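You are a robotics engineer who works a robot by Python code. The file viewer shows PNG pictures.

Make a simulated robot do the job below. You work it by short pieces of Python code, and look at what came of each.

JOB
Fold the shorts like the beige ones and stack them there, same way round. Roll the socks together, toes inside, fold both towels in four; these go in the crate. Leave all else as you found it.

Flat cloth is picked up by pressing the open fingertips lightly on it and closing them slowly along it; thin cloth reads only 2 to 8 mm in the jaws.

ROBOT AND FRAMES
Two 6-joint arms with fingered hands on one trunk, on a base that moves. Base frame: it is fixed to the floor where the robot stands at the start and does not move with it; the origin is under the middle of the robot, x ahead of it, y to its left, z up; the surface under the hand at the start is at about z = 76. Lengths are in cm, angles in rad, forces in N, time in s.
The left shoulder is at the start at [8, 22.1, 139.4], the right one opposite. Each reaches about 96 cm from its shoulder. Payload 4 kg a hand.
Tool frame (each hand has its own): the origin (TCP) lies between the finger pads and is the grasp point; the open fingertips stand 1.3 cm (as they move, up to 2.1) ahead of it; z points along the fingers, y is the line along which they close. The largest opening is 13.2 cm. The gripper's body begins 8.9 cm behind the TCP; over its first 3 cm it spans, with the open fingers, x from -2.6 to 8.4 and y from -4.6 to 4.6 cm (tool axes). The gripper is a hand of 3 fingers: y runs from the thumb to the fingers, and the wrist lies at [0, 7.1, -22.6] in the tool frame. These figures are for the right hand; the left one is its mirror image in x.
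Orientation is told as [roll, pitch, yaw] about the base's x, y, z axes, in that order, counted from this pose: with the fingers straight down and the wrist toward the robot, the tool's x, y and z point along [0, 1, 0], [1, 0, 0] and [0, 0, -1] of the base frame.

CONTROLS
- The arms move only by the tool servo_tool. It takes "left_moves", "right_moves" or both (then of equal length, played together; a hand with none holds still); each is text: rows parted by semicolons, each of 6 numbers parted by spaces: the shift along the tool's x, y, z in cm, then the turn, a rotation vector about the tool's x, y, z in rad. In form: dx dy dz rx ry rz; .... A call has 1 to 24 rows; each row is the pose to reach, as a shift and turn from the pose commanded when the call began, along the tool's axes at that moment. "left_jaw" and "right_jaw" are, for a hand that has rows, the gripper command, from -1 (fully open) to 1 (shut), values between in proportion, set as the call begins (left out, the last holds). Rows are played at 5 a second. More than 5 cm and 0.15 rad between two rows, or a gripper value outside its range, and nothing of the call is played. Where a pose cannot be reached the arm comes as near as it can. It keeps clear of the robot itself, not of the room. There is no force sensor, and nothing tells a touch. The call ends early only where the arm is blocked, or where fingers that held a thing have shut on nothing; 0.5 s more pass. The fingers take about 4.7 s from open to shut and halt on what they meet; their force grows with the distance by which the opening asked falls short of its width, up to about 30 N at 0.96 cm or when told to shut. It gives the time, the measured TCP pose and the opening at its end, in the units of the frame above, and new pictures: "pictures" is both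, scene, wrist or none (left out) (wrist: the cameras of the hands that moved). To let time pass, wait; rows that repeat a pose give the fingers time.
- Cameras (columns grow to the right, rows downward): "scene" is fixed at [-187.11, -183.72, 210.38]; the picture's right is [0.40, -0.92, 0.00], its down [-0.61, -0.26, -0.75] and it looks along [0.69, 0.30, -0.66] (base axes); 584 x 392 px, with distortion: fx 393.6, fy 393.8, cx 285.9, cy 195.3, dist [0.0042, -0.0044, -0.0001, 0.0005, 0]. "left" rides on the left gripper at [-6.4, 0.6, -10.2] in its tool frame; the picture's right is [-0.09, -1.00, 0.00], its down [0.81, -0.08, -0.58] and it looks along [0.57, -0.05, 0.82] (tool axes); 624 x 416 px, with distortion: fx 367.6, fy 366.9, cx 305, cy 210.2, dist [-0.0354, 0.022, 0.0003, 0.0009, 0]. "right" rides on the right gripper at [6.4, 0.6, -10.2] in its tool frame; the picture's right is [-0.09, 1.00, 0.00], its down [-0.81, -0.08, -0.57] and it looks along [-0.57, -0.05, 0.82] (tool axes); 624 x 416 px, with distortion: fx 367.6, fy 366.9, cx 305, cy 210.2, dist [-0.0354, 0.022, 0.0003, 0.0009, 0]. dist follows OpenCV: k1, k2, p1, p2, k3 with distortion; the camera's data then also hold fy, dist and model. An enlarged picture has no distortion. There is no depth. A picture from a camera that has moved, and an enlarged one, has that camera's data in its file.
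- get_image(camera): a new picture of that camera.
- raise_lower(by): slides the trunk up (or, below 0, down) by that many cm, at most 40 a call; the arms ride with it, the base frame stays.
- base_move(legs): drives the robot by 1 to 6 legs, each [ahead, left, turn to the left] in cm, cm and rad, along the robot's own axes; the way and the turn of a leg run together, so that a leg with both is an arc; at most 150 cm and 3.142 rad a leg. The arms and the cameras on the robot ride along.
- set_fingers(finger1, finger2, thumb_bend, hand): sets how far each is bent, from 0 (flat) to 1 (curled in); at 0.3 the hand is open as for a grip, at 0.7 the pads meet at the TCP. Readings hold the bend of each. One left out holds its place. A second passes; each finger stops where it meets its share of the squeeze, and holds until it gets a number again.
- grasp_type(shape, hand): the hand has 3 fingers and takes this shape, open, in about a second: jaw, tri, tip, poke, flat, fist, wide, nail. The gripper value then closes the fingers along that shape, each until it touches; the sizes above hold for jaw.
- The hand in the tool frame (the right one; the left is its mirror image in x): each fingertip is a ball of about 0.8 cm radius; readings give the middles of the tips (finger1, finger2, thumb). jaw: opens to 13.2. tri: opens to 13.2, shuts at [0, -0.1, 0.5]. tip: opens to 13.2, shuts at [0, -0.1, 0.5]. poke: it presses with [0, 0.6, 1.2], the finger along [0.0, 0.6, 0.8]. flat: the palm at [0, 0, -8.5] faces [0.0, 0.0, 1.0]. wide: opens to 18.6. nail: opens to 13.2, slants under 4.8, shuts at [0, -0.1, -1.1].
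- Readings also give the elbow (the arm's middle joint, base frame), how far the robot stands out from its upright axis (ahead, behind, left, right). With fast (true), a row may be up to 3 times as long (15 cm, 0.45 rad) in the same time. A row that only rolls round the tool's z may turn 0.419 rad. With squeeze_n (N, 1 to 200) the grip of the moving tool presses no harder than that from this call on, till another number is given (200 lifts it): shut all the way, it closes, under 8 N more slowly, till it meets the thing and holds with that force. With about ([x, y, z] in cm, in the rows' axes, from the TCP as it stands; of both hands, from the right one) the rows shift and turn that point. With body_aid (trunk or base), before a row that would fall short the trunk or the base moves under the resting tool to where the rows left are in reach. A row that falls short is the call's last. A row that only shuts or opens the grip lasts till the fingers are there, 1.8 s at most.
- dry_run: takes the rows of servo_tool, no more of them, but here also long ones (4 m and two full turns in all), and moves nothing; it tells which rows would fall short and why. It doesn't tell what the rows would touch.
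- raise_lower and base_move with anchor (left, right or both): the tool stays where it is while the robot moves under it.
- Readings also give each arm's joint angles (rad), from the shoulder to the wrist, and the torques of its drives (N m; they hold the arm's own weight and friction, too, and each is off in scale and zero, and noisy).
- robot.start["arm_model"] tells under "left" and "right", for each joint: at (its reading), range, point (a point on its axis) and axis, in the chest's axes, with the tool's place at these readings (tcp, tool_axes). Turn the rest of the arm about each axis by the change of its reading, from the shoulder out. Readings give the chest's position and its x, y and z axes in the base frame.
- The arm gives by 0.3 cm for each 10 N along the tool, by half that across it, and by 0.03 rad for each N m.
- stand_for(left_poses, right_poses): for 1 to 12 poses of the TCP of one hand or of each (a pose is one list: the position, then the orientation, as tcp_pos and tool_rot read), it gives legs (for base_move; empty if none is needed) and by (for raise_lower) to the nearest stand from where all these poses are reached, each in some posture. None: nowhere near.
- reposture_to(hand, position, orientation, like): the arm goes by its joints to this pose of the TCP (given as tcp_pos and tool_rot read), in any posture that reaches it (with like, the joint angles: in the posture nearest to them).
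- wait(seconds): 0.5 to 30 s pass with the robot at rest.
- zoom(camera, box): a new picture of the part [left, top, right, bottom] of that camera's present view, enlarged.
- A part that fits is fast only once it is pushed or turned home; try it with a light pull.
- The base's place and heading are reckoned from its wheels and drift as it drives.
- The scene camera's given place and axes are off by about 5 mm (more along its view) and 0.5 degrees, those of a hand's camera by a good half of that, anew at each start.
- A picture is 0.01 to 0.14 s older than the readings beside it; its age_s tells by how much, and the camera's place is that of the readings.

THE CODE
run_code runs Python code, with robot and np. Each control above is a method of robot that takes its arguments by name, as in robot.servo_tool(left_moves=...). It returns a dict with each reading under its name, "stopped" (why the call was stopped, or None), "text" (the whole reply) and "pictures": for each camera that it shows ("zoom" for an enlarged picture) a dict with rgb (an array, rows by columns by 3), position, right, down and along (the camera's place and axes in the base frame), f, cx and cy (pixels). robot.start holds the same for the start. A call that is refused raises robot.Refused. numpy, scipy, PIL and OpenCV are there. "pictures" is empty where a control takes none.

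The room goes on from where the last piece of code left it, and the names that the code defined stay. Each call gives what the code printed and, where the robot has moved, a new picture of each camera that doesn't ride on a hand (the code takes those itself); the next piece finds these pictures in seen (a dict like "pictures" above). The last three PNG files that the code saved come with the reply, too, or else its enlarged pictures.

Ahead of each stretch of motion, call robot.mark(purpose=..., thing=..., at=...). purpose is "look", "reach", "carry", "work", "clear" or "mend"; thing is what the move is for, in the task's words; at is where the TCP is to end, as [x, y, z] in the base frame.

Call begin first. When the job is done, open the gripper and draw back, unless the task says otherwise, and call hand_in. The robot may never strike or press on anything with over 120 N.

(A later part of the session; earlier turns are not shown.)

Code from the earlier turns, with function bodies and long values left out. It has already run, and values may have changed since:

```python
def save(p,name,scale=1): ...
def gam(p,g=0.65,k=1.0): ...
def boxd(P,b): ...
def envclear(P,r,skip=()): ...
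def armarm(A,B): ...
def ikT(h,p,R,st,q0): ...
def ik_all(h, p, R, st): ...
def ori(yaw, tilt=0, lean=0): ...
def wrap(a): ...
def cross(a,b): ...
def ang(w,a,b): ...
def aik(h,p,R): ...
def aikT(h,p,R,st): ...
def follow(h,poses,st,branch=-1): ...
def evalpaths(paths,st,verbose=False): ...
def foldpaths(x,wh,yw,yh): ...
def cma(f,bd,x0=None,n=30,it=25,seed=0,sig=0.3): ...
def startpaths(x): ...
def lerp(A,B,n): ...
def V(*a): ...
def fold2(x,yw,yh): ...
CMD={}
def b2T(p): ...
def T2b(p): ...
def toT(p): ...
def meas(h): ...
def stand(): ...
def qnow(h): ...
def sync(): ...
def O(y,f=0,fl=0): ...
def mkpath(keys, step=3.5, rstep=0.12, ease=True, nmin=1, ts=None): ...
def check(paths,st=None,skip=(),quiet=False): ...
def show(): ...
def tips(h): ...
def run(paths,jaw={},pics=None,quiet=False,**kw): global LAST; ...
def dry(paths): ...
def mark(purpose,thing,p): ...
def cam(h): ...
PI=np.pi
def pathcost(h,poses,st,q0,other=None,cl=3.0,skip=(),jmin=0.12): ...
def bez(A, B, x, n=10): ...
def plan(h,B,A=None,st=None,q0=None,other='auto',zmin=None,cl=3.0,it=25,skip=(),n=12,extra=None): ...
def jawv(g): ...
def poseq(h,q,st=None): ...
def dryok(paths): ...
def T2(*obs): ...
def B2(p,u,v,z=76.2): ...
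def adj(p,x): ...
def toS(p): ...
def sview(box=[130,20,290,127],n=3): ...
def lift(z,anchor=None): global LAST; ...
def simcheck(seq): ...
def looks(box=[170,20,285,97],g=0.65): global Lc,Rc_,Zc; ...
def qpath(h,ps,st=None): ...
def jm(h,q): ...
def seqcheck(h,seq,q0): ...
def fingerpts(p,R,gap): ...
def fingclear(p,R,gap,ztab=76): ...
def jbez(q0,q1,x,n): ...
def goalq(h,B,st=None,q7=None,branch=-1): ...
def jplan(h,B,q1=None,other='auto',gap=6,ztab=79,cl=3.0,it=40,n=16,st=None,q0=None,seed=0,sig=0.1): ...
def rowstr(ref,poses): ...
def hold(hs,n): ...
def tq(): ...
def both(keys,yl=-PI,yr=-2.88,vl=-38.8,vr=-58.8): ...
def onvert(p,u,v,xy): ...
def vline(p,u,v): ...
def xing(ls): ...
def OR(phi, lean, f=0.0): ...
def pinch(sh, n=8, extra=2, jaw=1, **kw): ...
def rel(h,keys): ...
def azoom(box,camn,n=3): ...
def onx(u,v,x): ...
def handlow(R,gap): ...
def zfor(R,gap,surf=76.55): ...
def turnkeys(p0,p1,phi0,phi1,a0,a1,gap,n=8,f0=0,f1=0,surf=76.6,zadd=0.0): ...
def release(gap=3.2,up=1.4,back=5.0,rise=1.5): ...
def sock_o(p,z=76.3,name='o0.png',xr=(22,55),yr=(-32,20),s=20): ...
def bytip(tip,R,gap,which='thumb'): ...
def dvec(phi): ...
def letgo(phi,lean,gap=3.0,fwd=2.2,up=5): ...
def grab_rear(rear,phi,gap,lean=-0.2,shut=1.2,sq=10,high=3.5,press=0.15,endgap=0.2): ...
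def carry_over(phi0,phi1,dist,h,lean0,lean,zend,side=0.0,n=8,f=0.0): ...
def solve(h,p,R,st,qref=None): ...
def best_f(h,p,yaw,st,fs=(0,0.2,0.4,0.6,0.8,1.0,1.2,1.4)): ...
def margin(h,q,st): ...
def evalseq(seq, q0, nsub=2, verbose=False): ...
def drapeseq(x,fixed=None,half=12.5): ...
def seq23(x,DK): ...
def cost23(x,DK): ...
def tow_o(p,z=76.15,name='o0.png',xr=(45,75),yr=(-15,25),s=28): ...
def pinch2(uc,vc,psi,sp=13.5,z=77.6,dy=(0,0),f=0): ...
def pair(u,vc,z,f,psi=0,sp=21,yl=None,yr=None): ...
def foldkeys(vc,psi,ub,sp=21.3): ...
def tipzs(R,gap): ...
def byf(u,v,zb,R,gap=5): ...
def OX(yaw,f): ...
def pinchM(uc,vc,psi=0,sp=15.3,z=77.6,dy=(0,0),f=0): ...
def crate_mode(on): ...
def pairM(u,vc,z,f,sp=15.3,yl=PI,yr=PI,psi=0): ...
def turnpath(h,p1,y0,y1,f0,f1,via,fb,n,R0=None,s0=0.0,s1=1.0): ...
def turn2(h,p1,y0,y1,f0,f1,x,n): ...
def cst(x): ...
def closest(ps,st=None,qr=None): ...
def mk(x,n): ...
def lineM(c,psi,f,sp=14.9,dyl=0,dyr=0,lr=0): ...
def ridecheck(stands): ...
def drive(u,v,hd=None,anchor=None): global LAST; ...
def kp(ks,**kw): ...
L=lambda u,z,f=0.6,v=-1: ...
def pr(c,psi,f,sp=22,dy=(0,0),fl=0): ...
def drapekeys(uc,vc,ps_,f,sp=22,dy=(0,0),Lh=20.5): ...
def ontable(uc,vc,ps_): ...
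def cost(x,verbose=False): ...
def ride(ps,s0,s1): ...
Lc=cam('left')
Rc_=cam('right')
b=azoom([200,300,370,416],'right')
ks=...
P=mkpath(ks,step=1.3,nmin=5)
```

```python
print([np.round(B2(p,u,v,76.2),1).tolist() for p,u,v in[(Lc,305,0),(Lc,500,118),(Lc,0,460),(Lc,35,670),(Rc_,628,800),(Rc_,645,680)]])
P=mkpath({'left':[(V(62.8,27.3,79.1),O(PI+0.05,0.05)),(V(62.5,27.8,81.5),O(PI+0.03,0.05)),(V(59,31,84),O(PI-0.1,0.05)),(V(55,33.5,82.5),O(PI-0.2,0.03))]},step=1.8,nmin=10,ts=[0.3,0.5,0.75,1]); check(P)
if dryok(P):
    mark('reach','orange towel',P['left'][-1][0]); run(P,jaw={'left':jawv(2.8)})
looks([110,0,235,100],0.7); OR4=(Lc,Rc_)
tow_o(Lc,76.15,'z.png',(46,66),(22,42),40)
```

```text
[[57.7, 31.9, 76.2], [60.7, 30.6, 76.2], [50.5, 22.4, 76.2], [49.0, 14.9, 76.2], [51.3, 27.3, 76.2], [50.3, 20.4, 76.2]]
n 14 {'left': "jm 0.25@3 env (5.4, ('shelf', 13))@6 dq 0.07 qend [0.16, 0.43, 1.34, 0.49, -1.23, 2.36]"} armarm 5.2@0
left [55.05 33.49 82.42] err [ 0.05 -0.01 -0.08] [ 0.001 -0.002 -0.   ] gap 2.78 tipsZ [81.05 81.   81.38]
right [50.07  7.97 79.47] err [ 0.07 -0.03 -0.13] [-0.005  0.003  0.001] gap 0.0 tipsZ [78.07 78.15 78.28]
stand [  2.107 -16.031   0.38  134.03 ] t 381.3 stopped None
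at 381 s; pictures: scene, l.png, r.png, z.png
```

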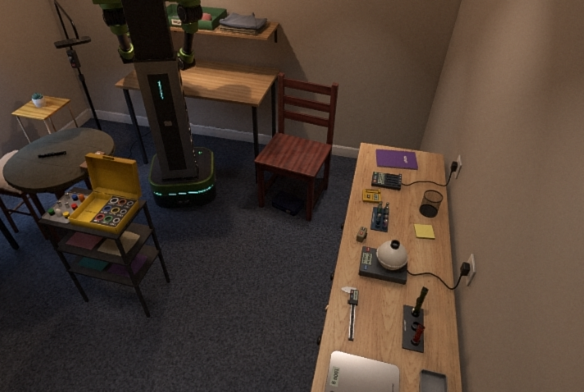

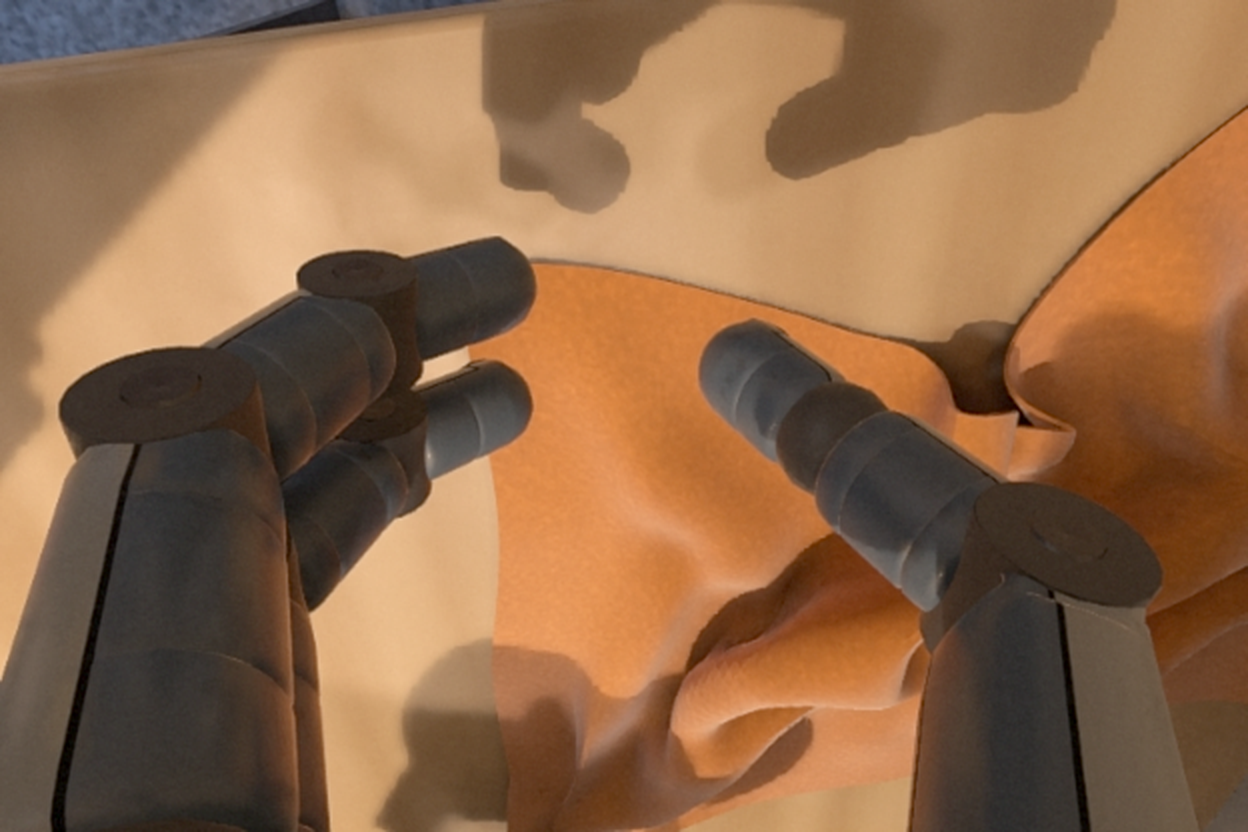

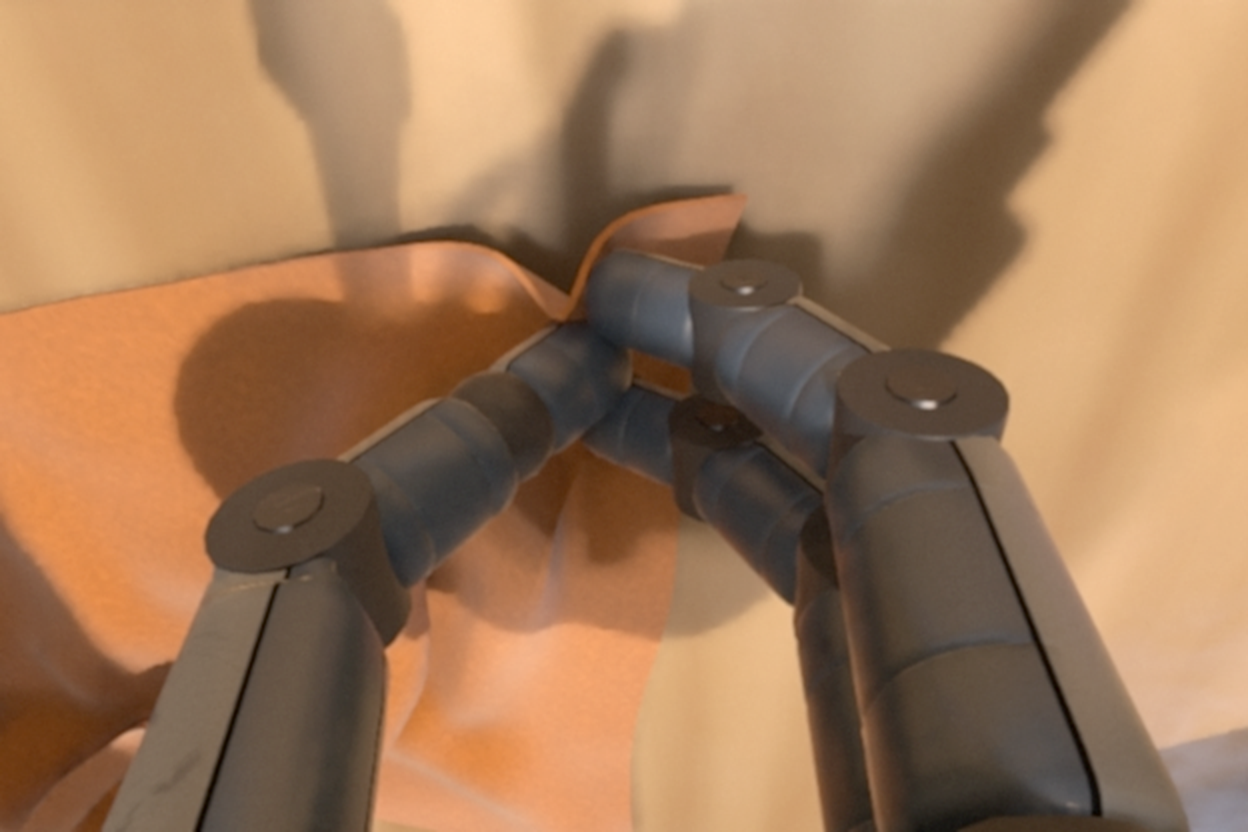

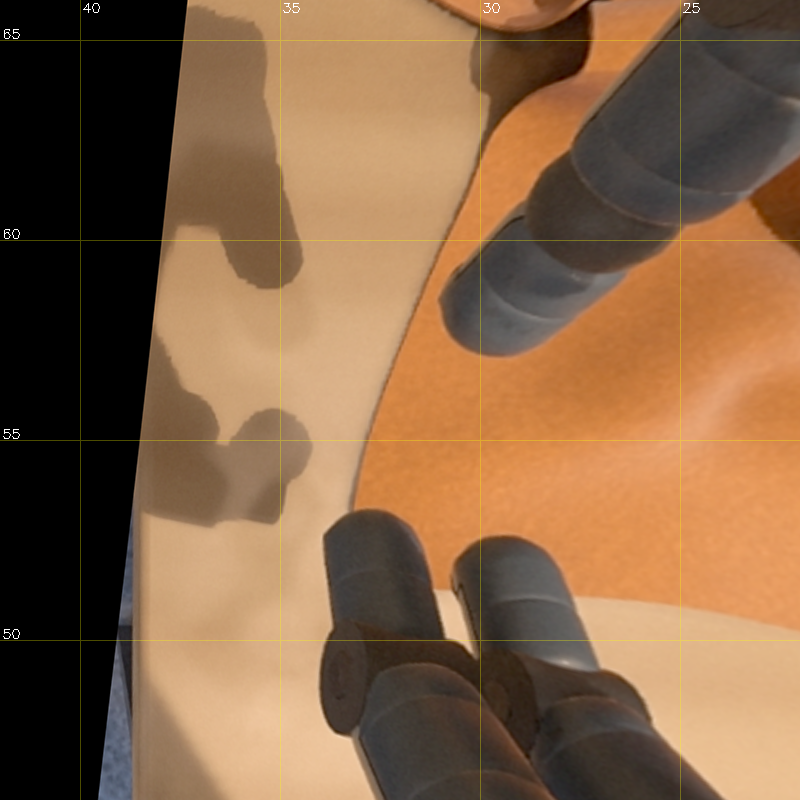

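```python
Rl=O(PI-0.08,0)
P=mkpath({'left':[(V(54.4,31.3,79.6),O(PI-0.12,0.0)),(V(54.25,30.5,78.3),Rl),(V(54.25,30.5,77.25),Rl)]},step=1.3,nmin=5); check(P)
if dryok(P):
    mark('reach','orange towel',P['left'][-1][0]); run(P)
print(np.round(tips('left'),2))
Lc=cam('left'); save(gam(Lc,0.7),'l0.png',2)
if max(tips('left')[:,2])<77.15:
    P={'left':[(V(54.25,30.5,77.25),Rl)]*5}
    mark('work','orange towel',P['left'][-1][0]); run(P,jaw={'left':0.97},squeeze_n=12)
    print(np.round(tips('left'),2))
    Lc=cam('left'); save(gam(Lc,0.7),'l.png',2)
```

```text
n 5 {'left': "jm 0.49@3 env (8.4, ('lampA', 0))@0 dq 0.04 qend [0.1, 0.37, 1.29, 0.4, -1.08, 2.5]"} armarm 10.0@3
left [54.34 30.5  77.53] err [ 0.09 -0.    0.28] [ 0.003 -0.007 -0.001] gap 2.83 tipsZ [76.21 76.17 76.44]
right [50.01  7.93 79.51] err [ 0.01 -0.07 -0.09] [-0.005  0.003  0.001] gap 0.0 tipsZ [78.11 78.19 78.32]
stand [  1.982 -16.123   0.38  134.05 ] t 382.9 stopped None
[[52.27 31.96 77.01]
 [52.03 29.42 76.97]
 [56.6  30.38 77.24]]
at 383 s; pictures: scene, l0.png
```

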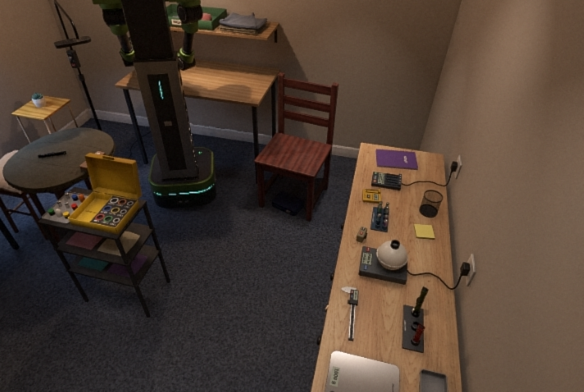

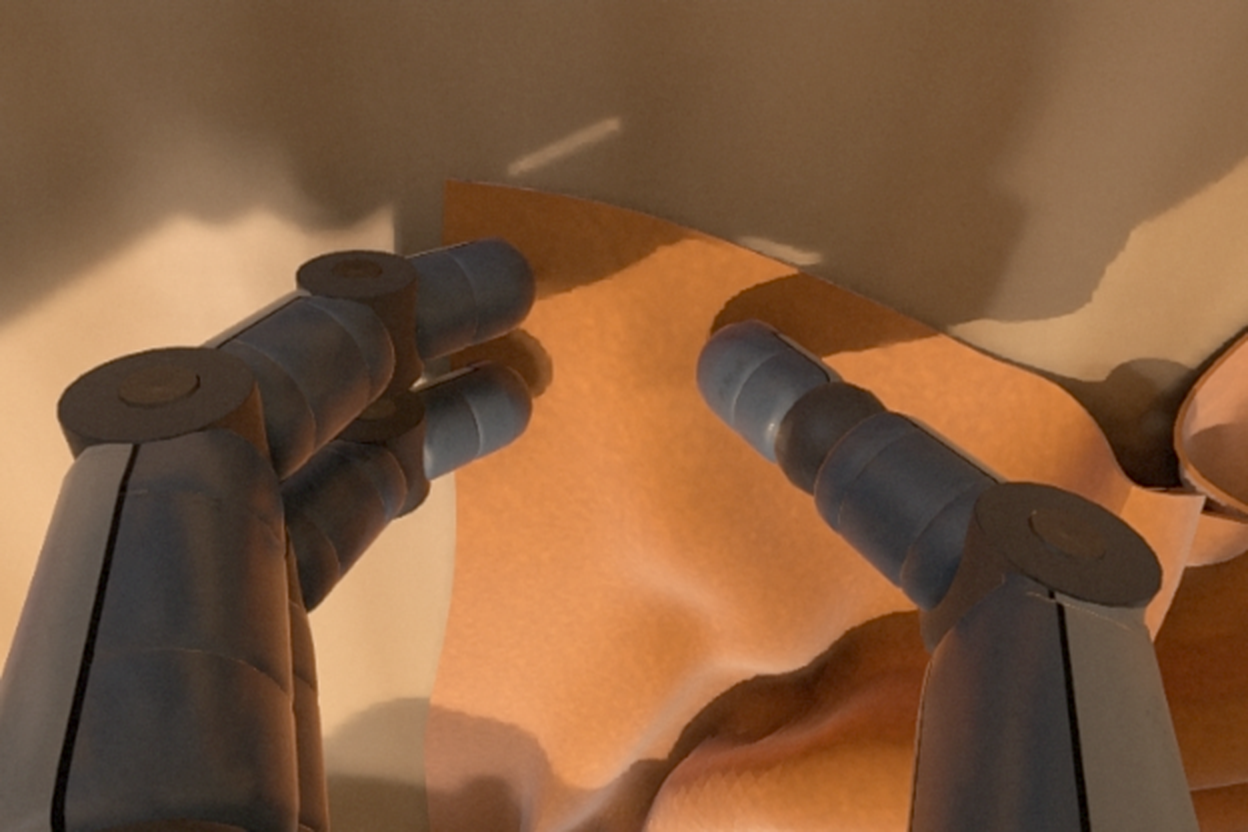

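```python
Rl=O(PI-0.08,-0.06)
P={'left':[(V(54.25,30.5,77.25),O(PI-0.08,-0.03)),(V(54.25,30.5,77.2),Rl)]}
mark('reach','orange towel',P['left'][-1][0]); run(P,quiet=True)
print(np.round(tips('left'),2))
if np.ptp(tips('left')[:,2])<0.16:
    P={'left':[(V(54.25,30.5,77.2),Rl)]*5}
    mark('work','orange towel',P['left'][-1][0]); run(P,jaw={'left':0.97},squeeze_n=12)
    print(np.round(tips('left'),2))
Lc=cam('left'); save(gam(Lc,0.7),'l.png',2)
```

```text
[[52.42 31.94 77.19]
 [52.19 29.4  77.16]
 [56.62 30.42 77.16]]
left [54.38 30.49 77.56] err [ 0.13 -0.01  0.36] [ 0.004 -0.004 -0.001] gap 0.0 tipsZ [76.18 76.29 76.35]
right [50.03  7.93 79.52] err [ 0.03 -0.07 -0.08] [-0.005  0.003  0.001] gap 0.0 tipsZ [78.12 78.2  78.33]
stand [  1.969 -16.141   0.38  134.03 ] t 386.8 stopped None
[[54.36 31.73 76.98]
 [53.9  29.33 77.09]
 [54.75 30.44 77.15]]
at 387 s; pictures: scene, l.png
```

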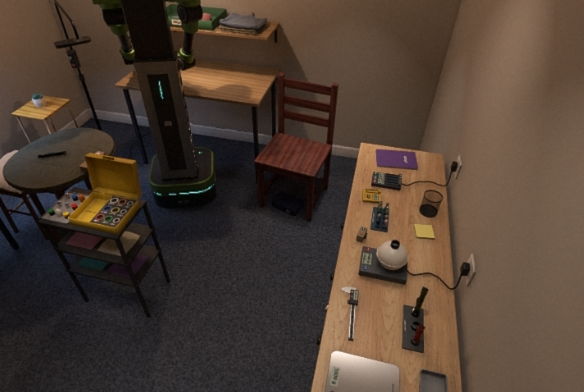

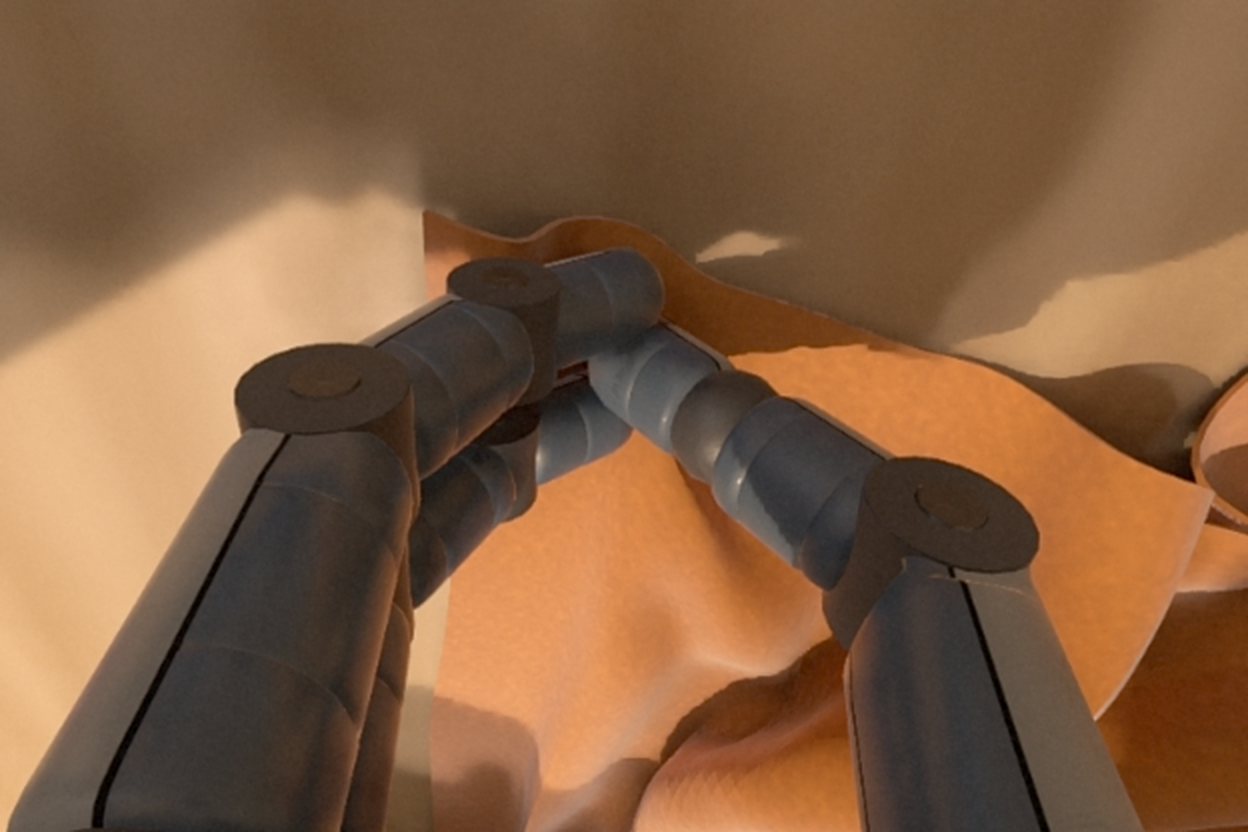

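```python
P={'left':[(V(54.25,30.5,77.3),O(PI-0.08,-0.06))]*4+[(V(54.25,30.5,77.3),O(PI-0.08,-0.03)),(V(54.25,30.5,77.2),O(PI-0.08,-0.005))]}
mark('mend','orange towel',P['left'][-1][0]); run(P,jaw={'left':jawv(3.1)})
print(np.round(tips('left'),2))
Lc=cam('left'); save(gam(Lc,0.7),'l.png',2)
```

```text
left [54.39 30.5  77.33] err [0.14 0.   0.13] [ 0.004 -0.001  0.002] gap 2.29 tipsZ [76.23 76.24 76.3 ]
right [50.03  7.94 79.51] err [ 0.03 -0.06 -0.09] [-0.005  0.003  0.001] gap 0.0 tipsZ [78.11 78.19 78.32]
stand [  2.018 -16.088   0.38  134.03 ] t 388.6 stopped None
[[53.03 31.79 77.03]
 [52.8  29.41 77.04]
 [55.93 30.34 77.1 ]]
at 389 s; pictures: scene, l.png
```

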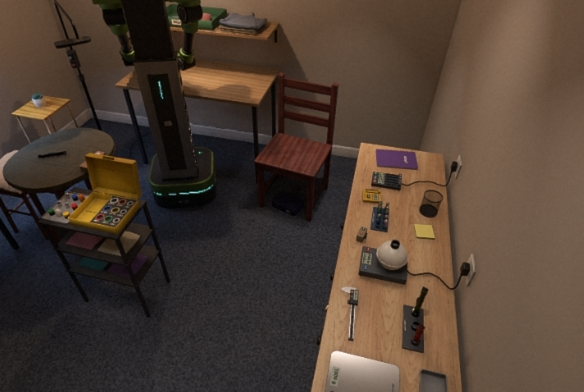

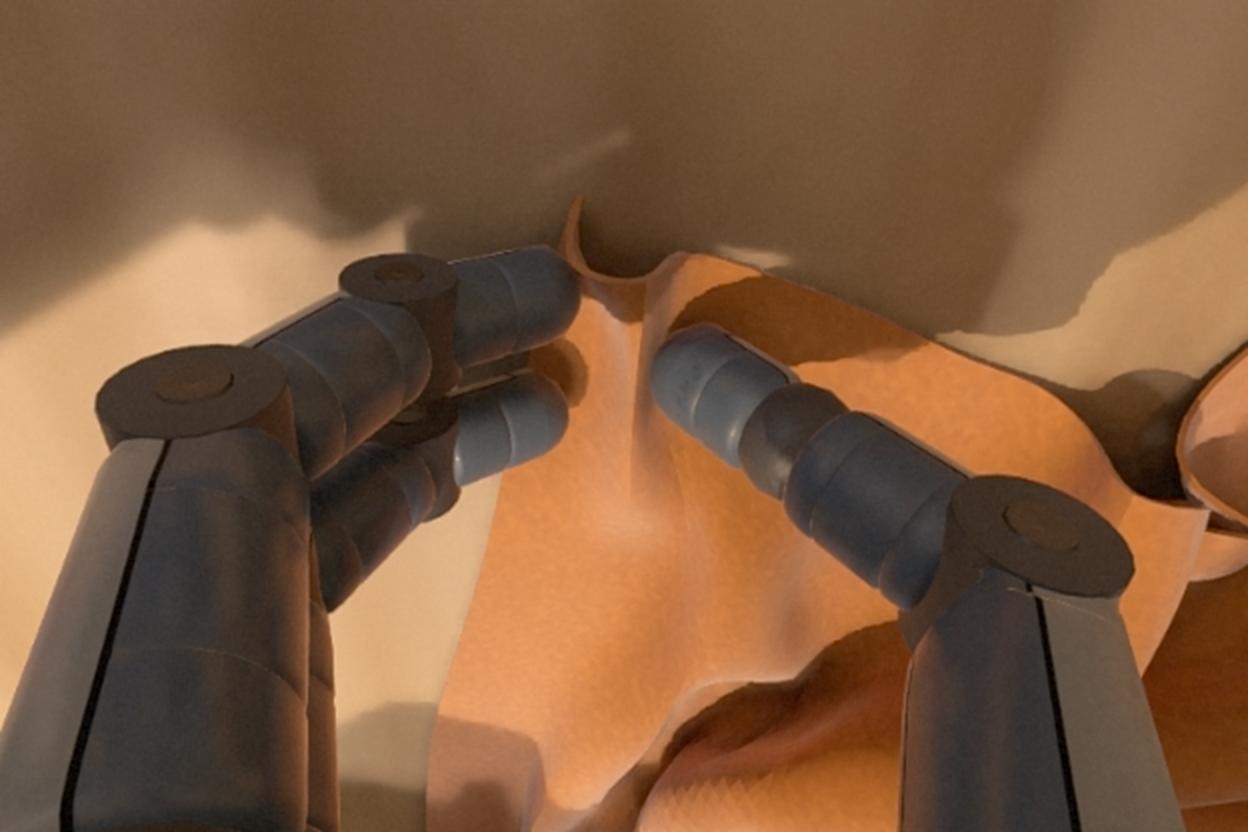

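```python
P={'left':[(V(54.25,30.5,77.35),O(PI-0.08,-0.005))]*4}
mark('work','orange towel',P['left'][-1][0]); run(P,jaw={'left':0.97},squeeze_n=12)
print(np.round(tips('left'),2))
Lc=cam('left'); save(gam(Lc,0.7),'l.png',2)
```

```text
left [54.35 30.47 77.35] err [ 0.1  -0.03  0.  ] [ 0.002 -0.001  0.002] gap 0.73 tipsZ [76.3  76.28 76.49]
right [50.06  7.96 79.49] err [ 0.06 -0.04 -0.11] [-0.005  0.003  0.001] gap 0.0 tipsZ [78.09 78.17 78.3 ]
stand [  2.072 -16.066   0.38  134.03 ] t 390.1 stopped None
[[53.7  31.62 77.1 ]
 [53.52 29.33 77.08]
 [55.03 30.43 77.29]]
at 391 s; pictures: scene, l.png
```

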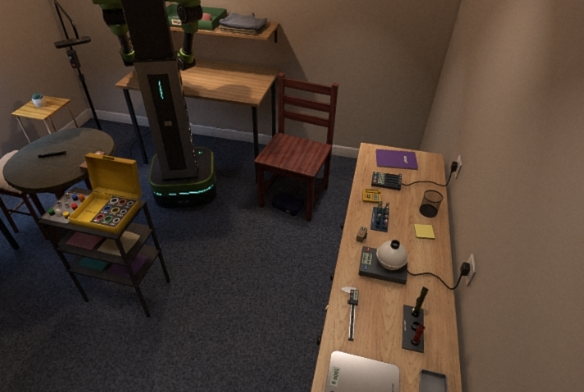

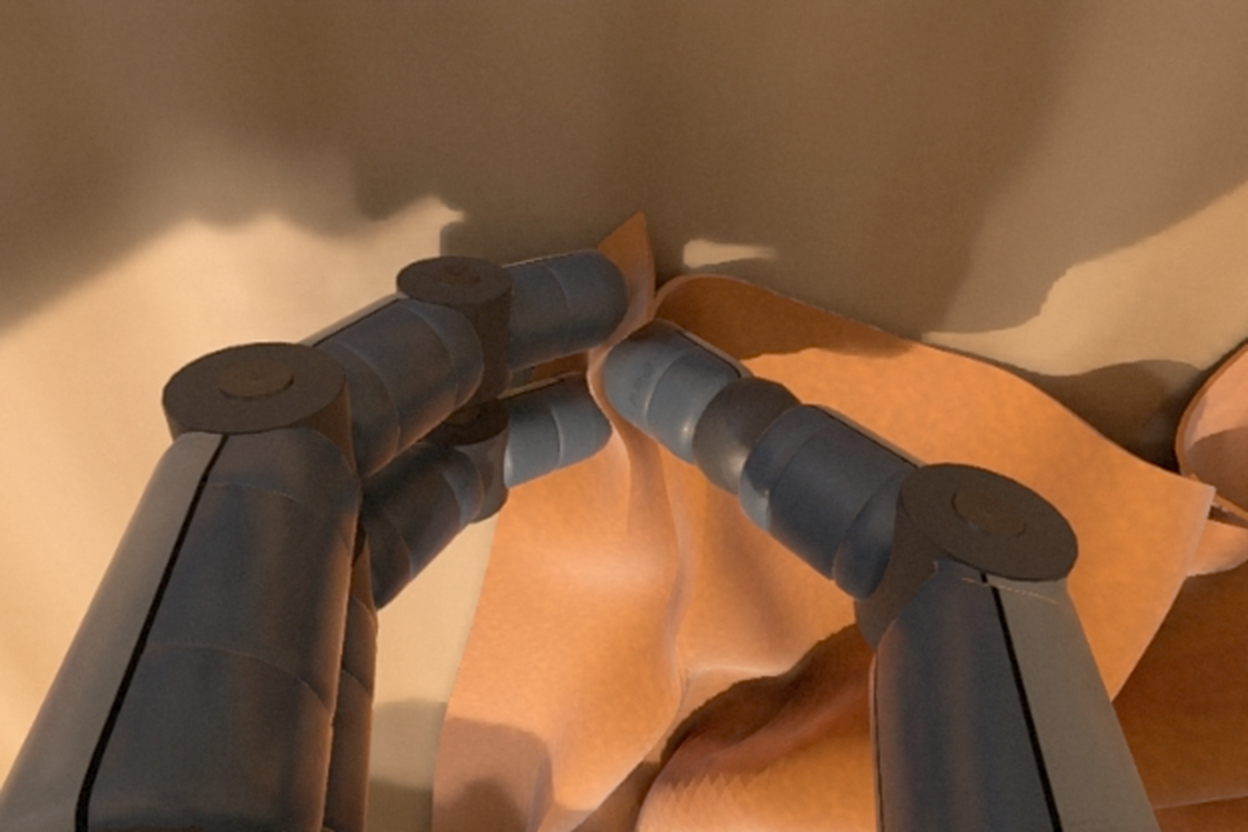

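```python
A=stand(); B=(-7,-39,0.38,157.5); DY=(-0.1,0.0)
dk=drapekeys(38,-10.5,0.1,[0.1,0.2,0.3,0.47,0.25,0.1,-0.05],22.5,DY)
top={h:(dk[0][h][0]+V(0.8,0,2),dk[0][h][1]) for h in dk[0]}
up=ride(top,B,A); print({h:np.round(up[h][0],1) for h in up})
ks=[pr((51.3,19,81),-0.17,0.05,22.6,(0.05,0.12)),pr((45,17.5,85),-0.05,0.1,22.5,(-0.05,0.05)),pr((38,15,90),0.05,0.1,22.5,DY),up]
P=kp(ks,step=2.6); check(P)
if dryok(P):
    mark('work','orange towel',P['left'][-1][0]); run(P)
looks([110,0,235,100],0.7)
```

```text
{'left': array([33.6, 22.3, 93.5]), 'right': array([35.8, -0.1, 93.5])}
n 13 {'left': "jm 0.16@12 env (8.4, ('lampA', 0))@0 dq 0.12 qend [0.2, -0.14, 2.4, 0.4, -1.55, 2.71]", 'right': "jm 0.18@12 env (6.9, ('shelf', 14))@0 dq 0.07 qend [-0.93, 0.03, 2.22, -0.77, -1.82, -2.3]"} armarm 9.9@0
left [33.67 22.31 93.46] err [ 0.09  0.01 -0.07] [-0.    -0.003 -0.003] gap 0.55 tipsZ [92.13 92.17 92.67]
right [35.88 -0.14 93.37] err [ 0.06 -0.05 -0.16] [ 0.001 -0.     0.002] gap 0.0 tipsZ [91.94 92.04 92.19]
stand [  1.953 -16.119   0.38  134.03 ] t 394.1 stopped None
at 394 s; pictures: scene, l.png, r.png, z.png
```

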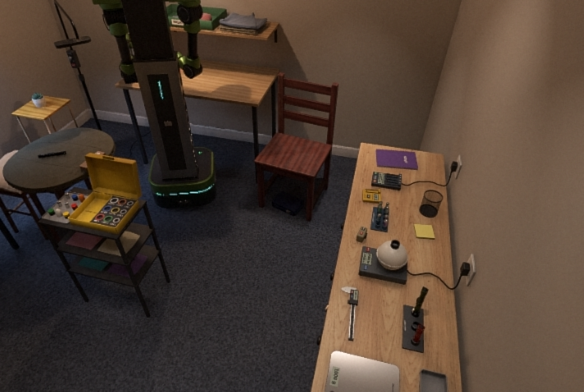

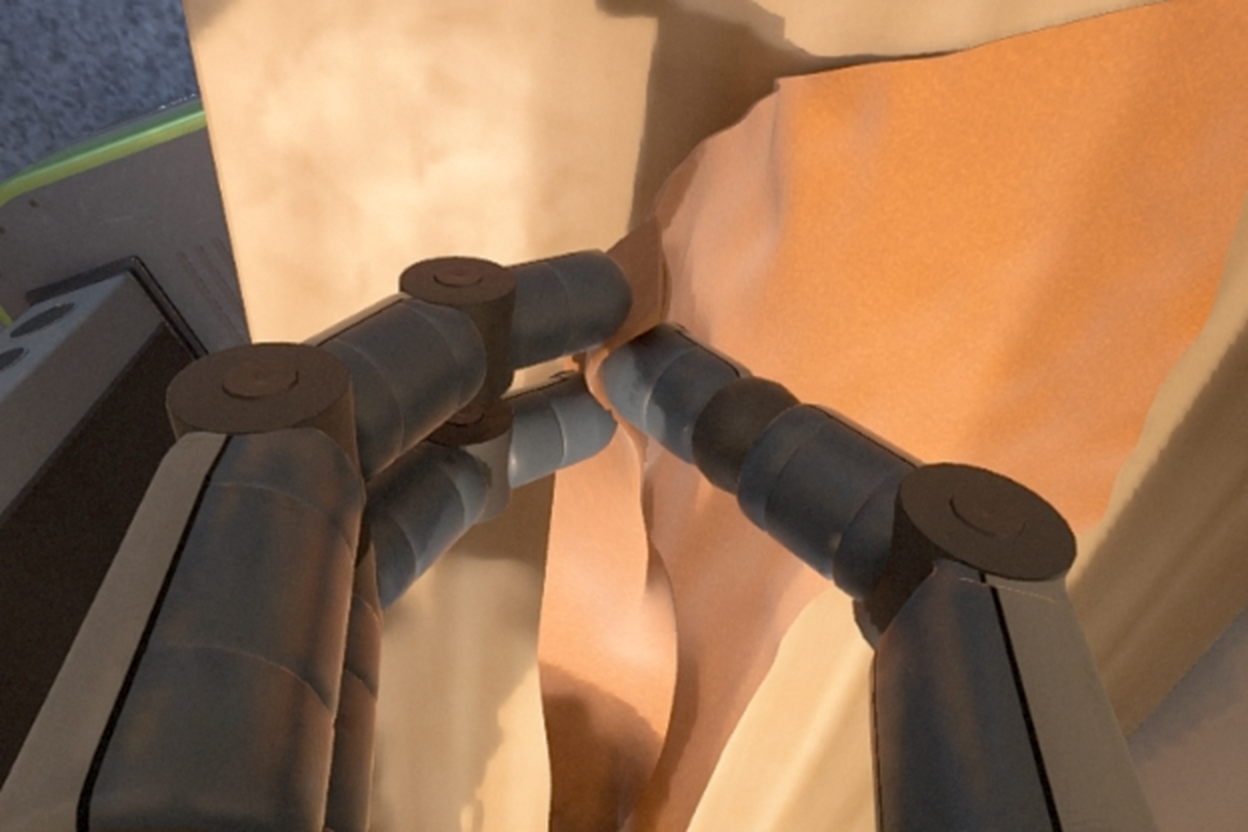

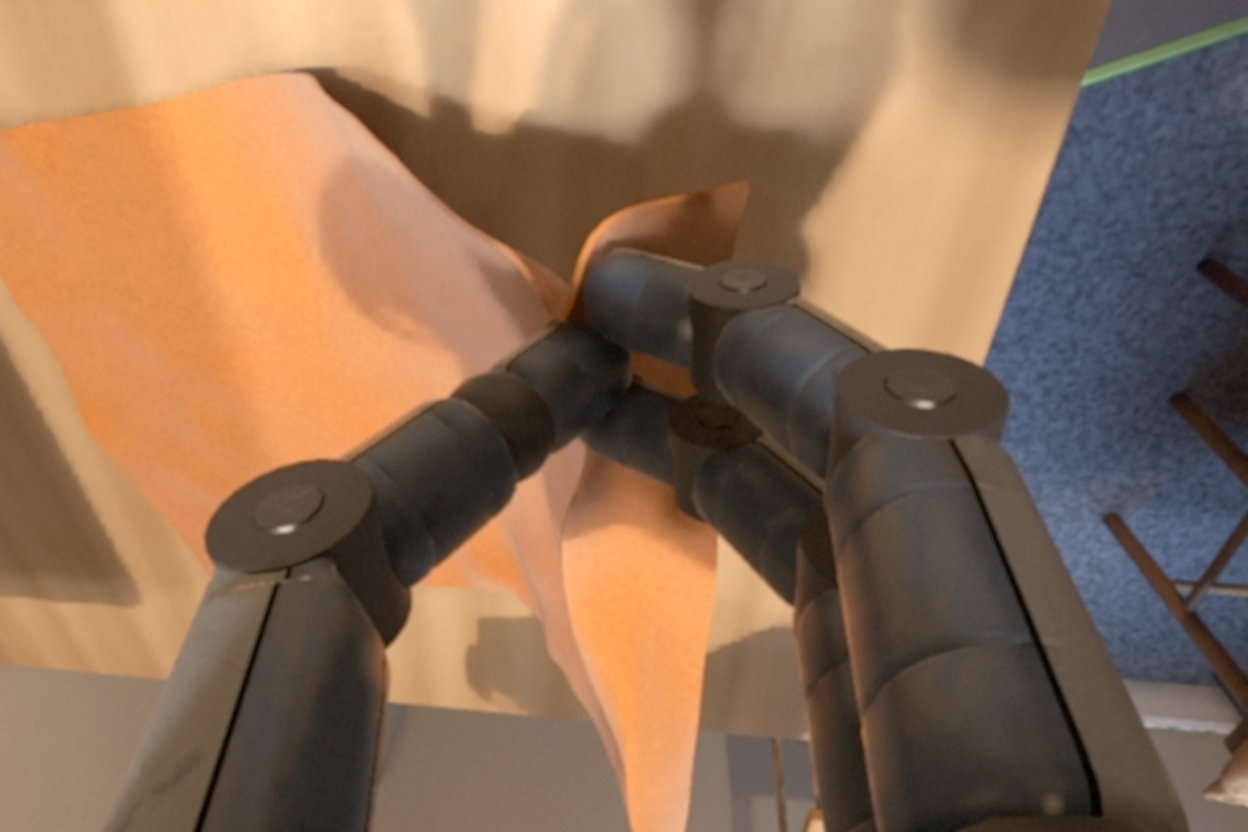

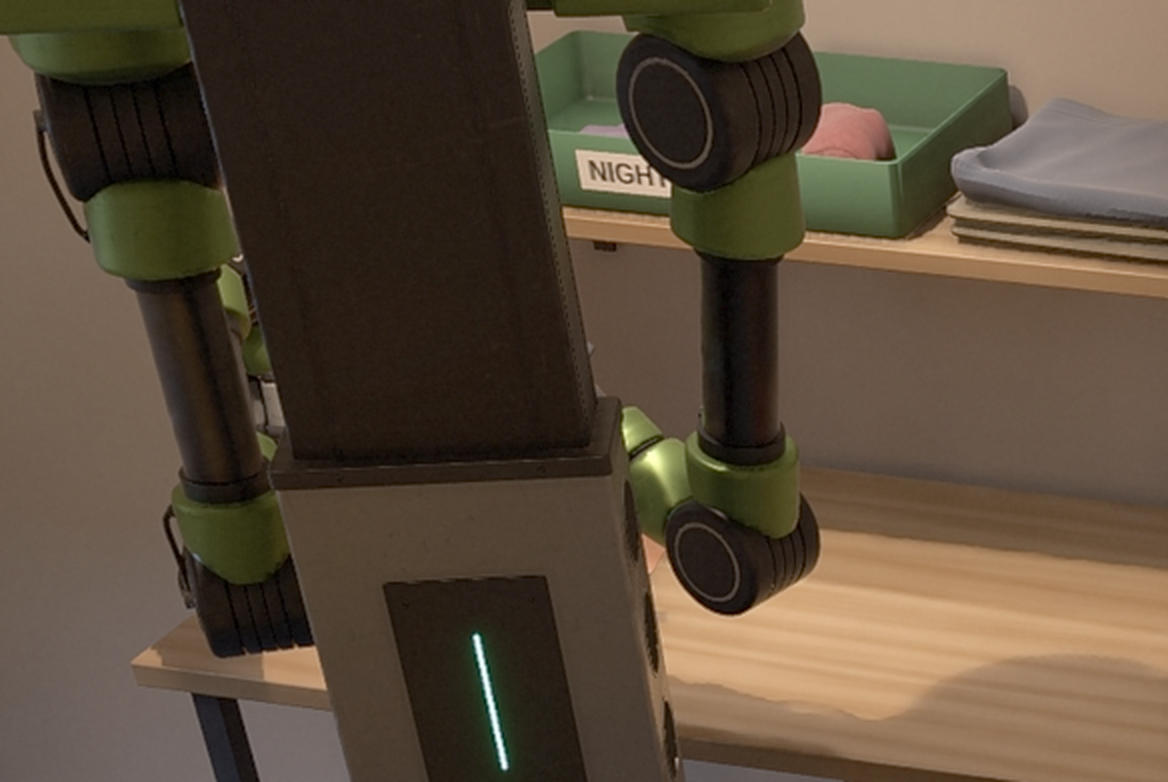

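```python
for n,(p,u,v) in {'L touch':(Lc,790,77),'L side':(Lc,1160,2),'L back1':(Lc,1245,205),'L back2':(Lc,1100,515),'L rside':(Lc,830,590),'R touch':(Rc_,305,72),'R side':(Rc_,2,128),'R back1':(Rc_,2,280),'R back2':(Rc_,205,560),'R lside':(Rc_,480,587)}.items():
    print(n,np.round(B2(p,u,v,76.15),1))
st=stand(); ridecheck([(st[0],st[1],st[2],z) for z in(140,146,152,157.5)])
mark('work','orange towel',CMD['left'][0]+V(0,0,23.5)); lift(157.5)
looks([110,0,235,100],0.7)
```

```text
L touch [41.6 24.4 76.2]
L side [54.5 27.8 76.2]
L back1 [62.6 21.  76.2]
L back2 [65.1  3.2 76.2]
L rside [50.5 -2.6 76.2]
R touch [48.5 -1.7 76.2]
R side [61.5  0.6 76.2]
R back1 [64.8  7.2 76.2]
R back2 [60.8 24.5 76.2]
R lside [44.6 24.7 76.2]
[  2.  -16.1   0.4 140. ] [(8.6, ('lampA', 0)), (10.7, ('shelf', 21))]
[  2.  -16.1   0.4 146. ] [(9.4, ('lampA', 1)), (10.3, ('shelf', 21))]
[  2.  -16.1   0.4 152. ] [(9.2, ('lampA', 6)), (11.9, ('shelf', 21))]
[  2.  -16.1   0.4 157.5] [(8.2, ('lampA', 6)), (15.1, ('shelf', 21))]
left [ 33.68  22.3  116.86] err [0. 0. 0.] [0. 0. 0.] gap 0.55 tipsZ [115.53 115.57 116.07]
right [ 35.93  -0.05 116.85] err [0. 0. 0.] [0. 0. 0.] gap 0.0 tipsZ [115.42 115.52 115.67]
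stand [  1.987 -16.093   0.38  157.45 ] t 397.8 stopped None
at 400 s; pictures: scene, l.png, r.png, z.png
```

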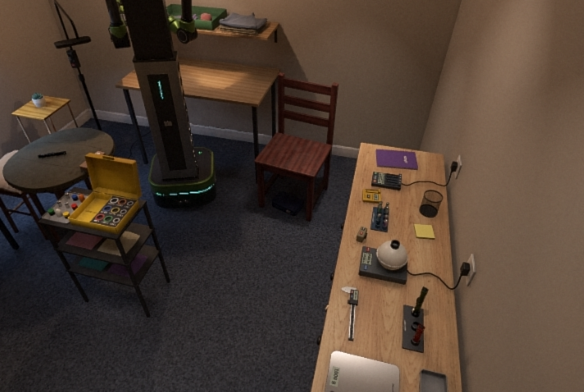

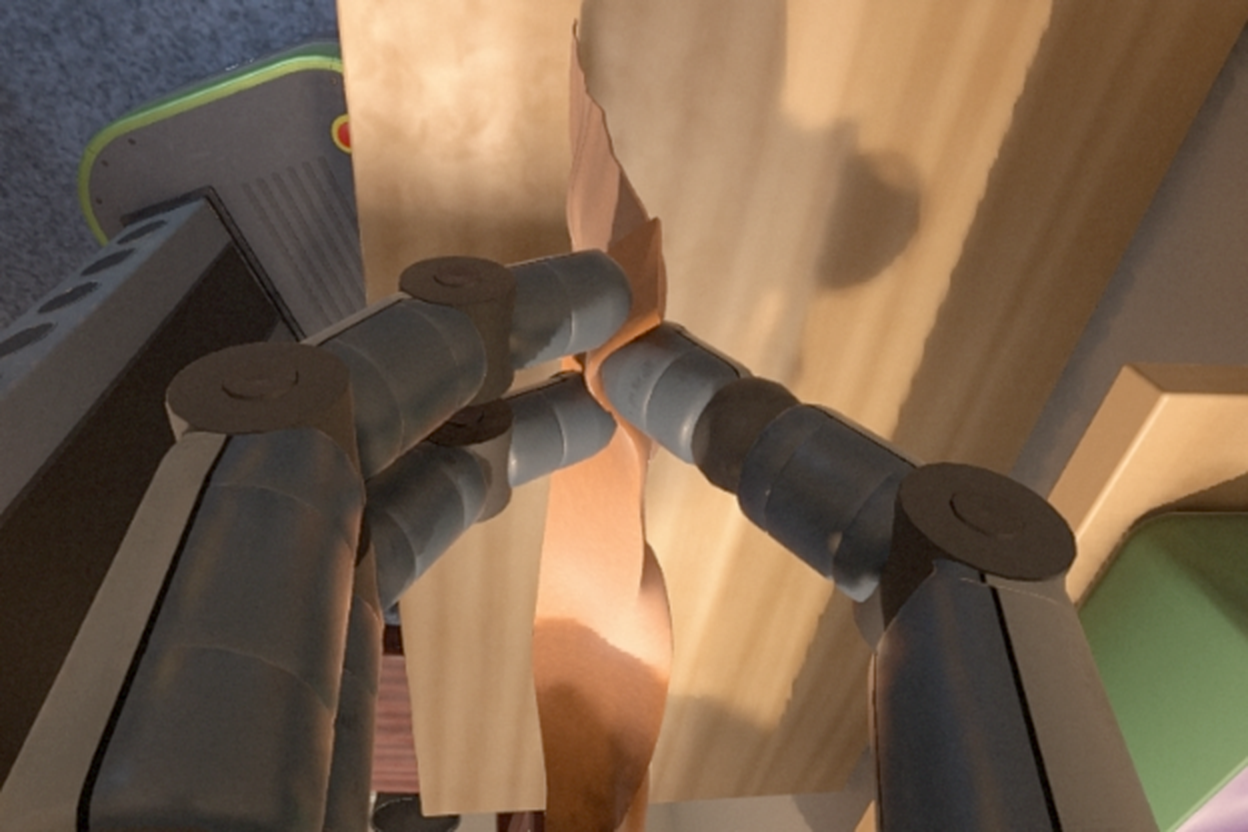

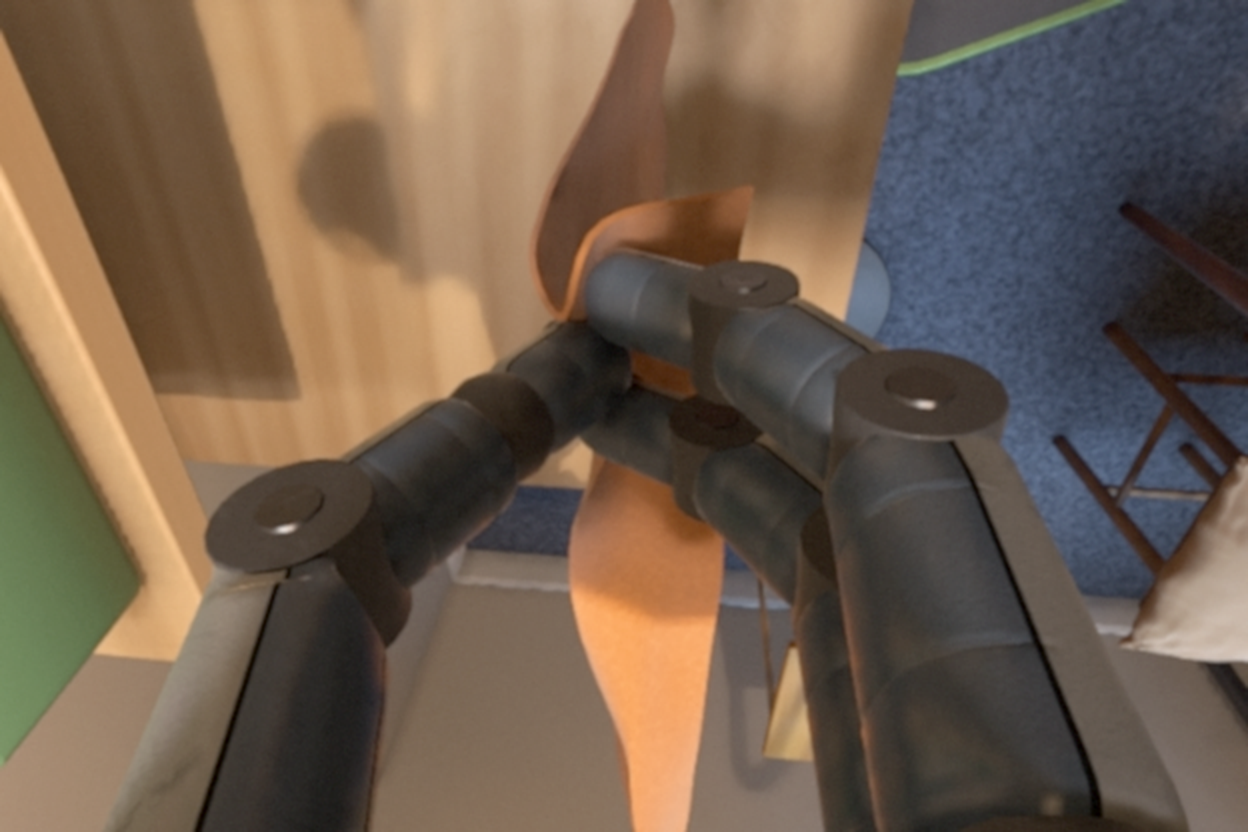

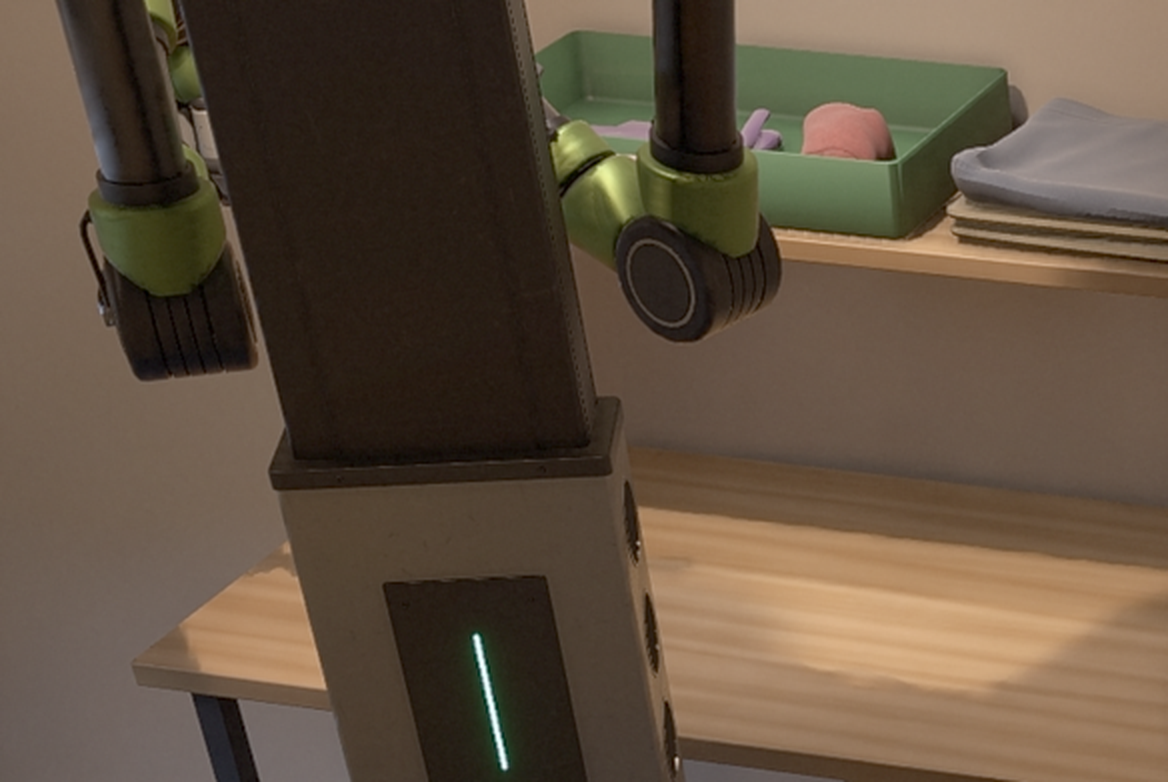

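```python
mark('carry','orange towel',top['left'][0]); drive(-6.5,-38.5,0.38)
looks([160,0,260,100],0.7)
```

```text
left [ 25.05  -0.08 116.86] err [0. 0. 0.] [0. 0. 0.] gap 0.55 tipsZ [115.53 115.57 116.07]
right [ 27.14 -22.48 116.87] err [0. 0. 0.] [0. 0. 0.] gap 0.0 tipsZ [115.45 115.54 115.69]
stand [ -6.854 -38.31    0.375 157.45 ] t 402.6 stopped None
at 406 s; pictures: scene, l.png, r.png, z.png
```

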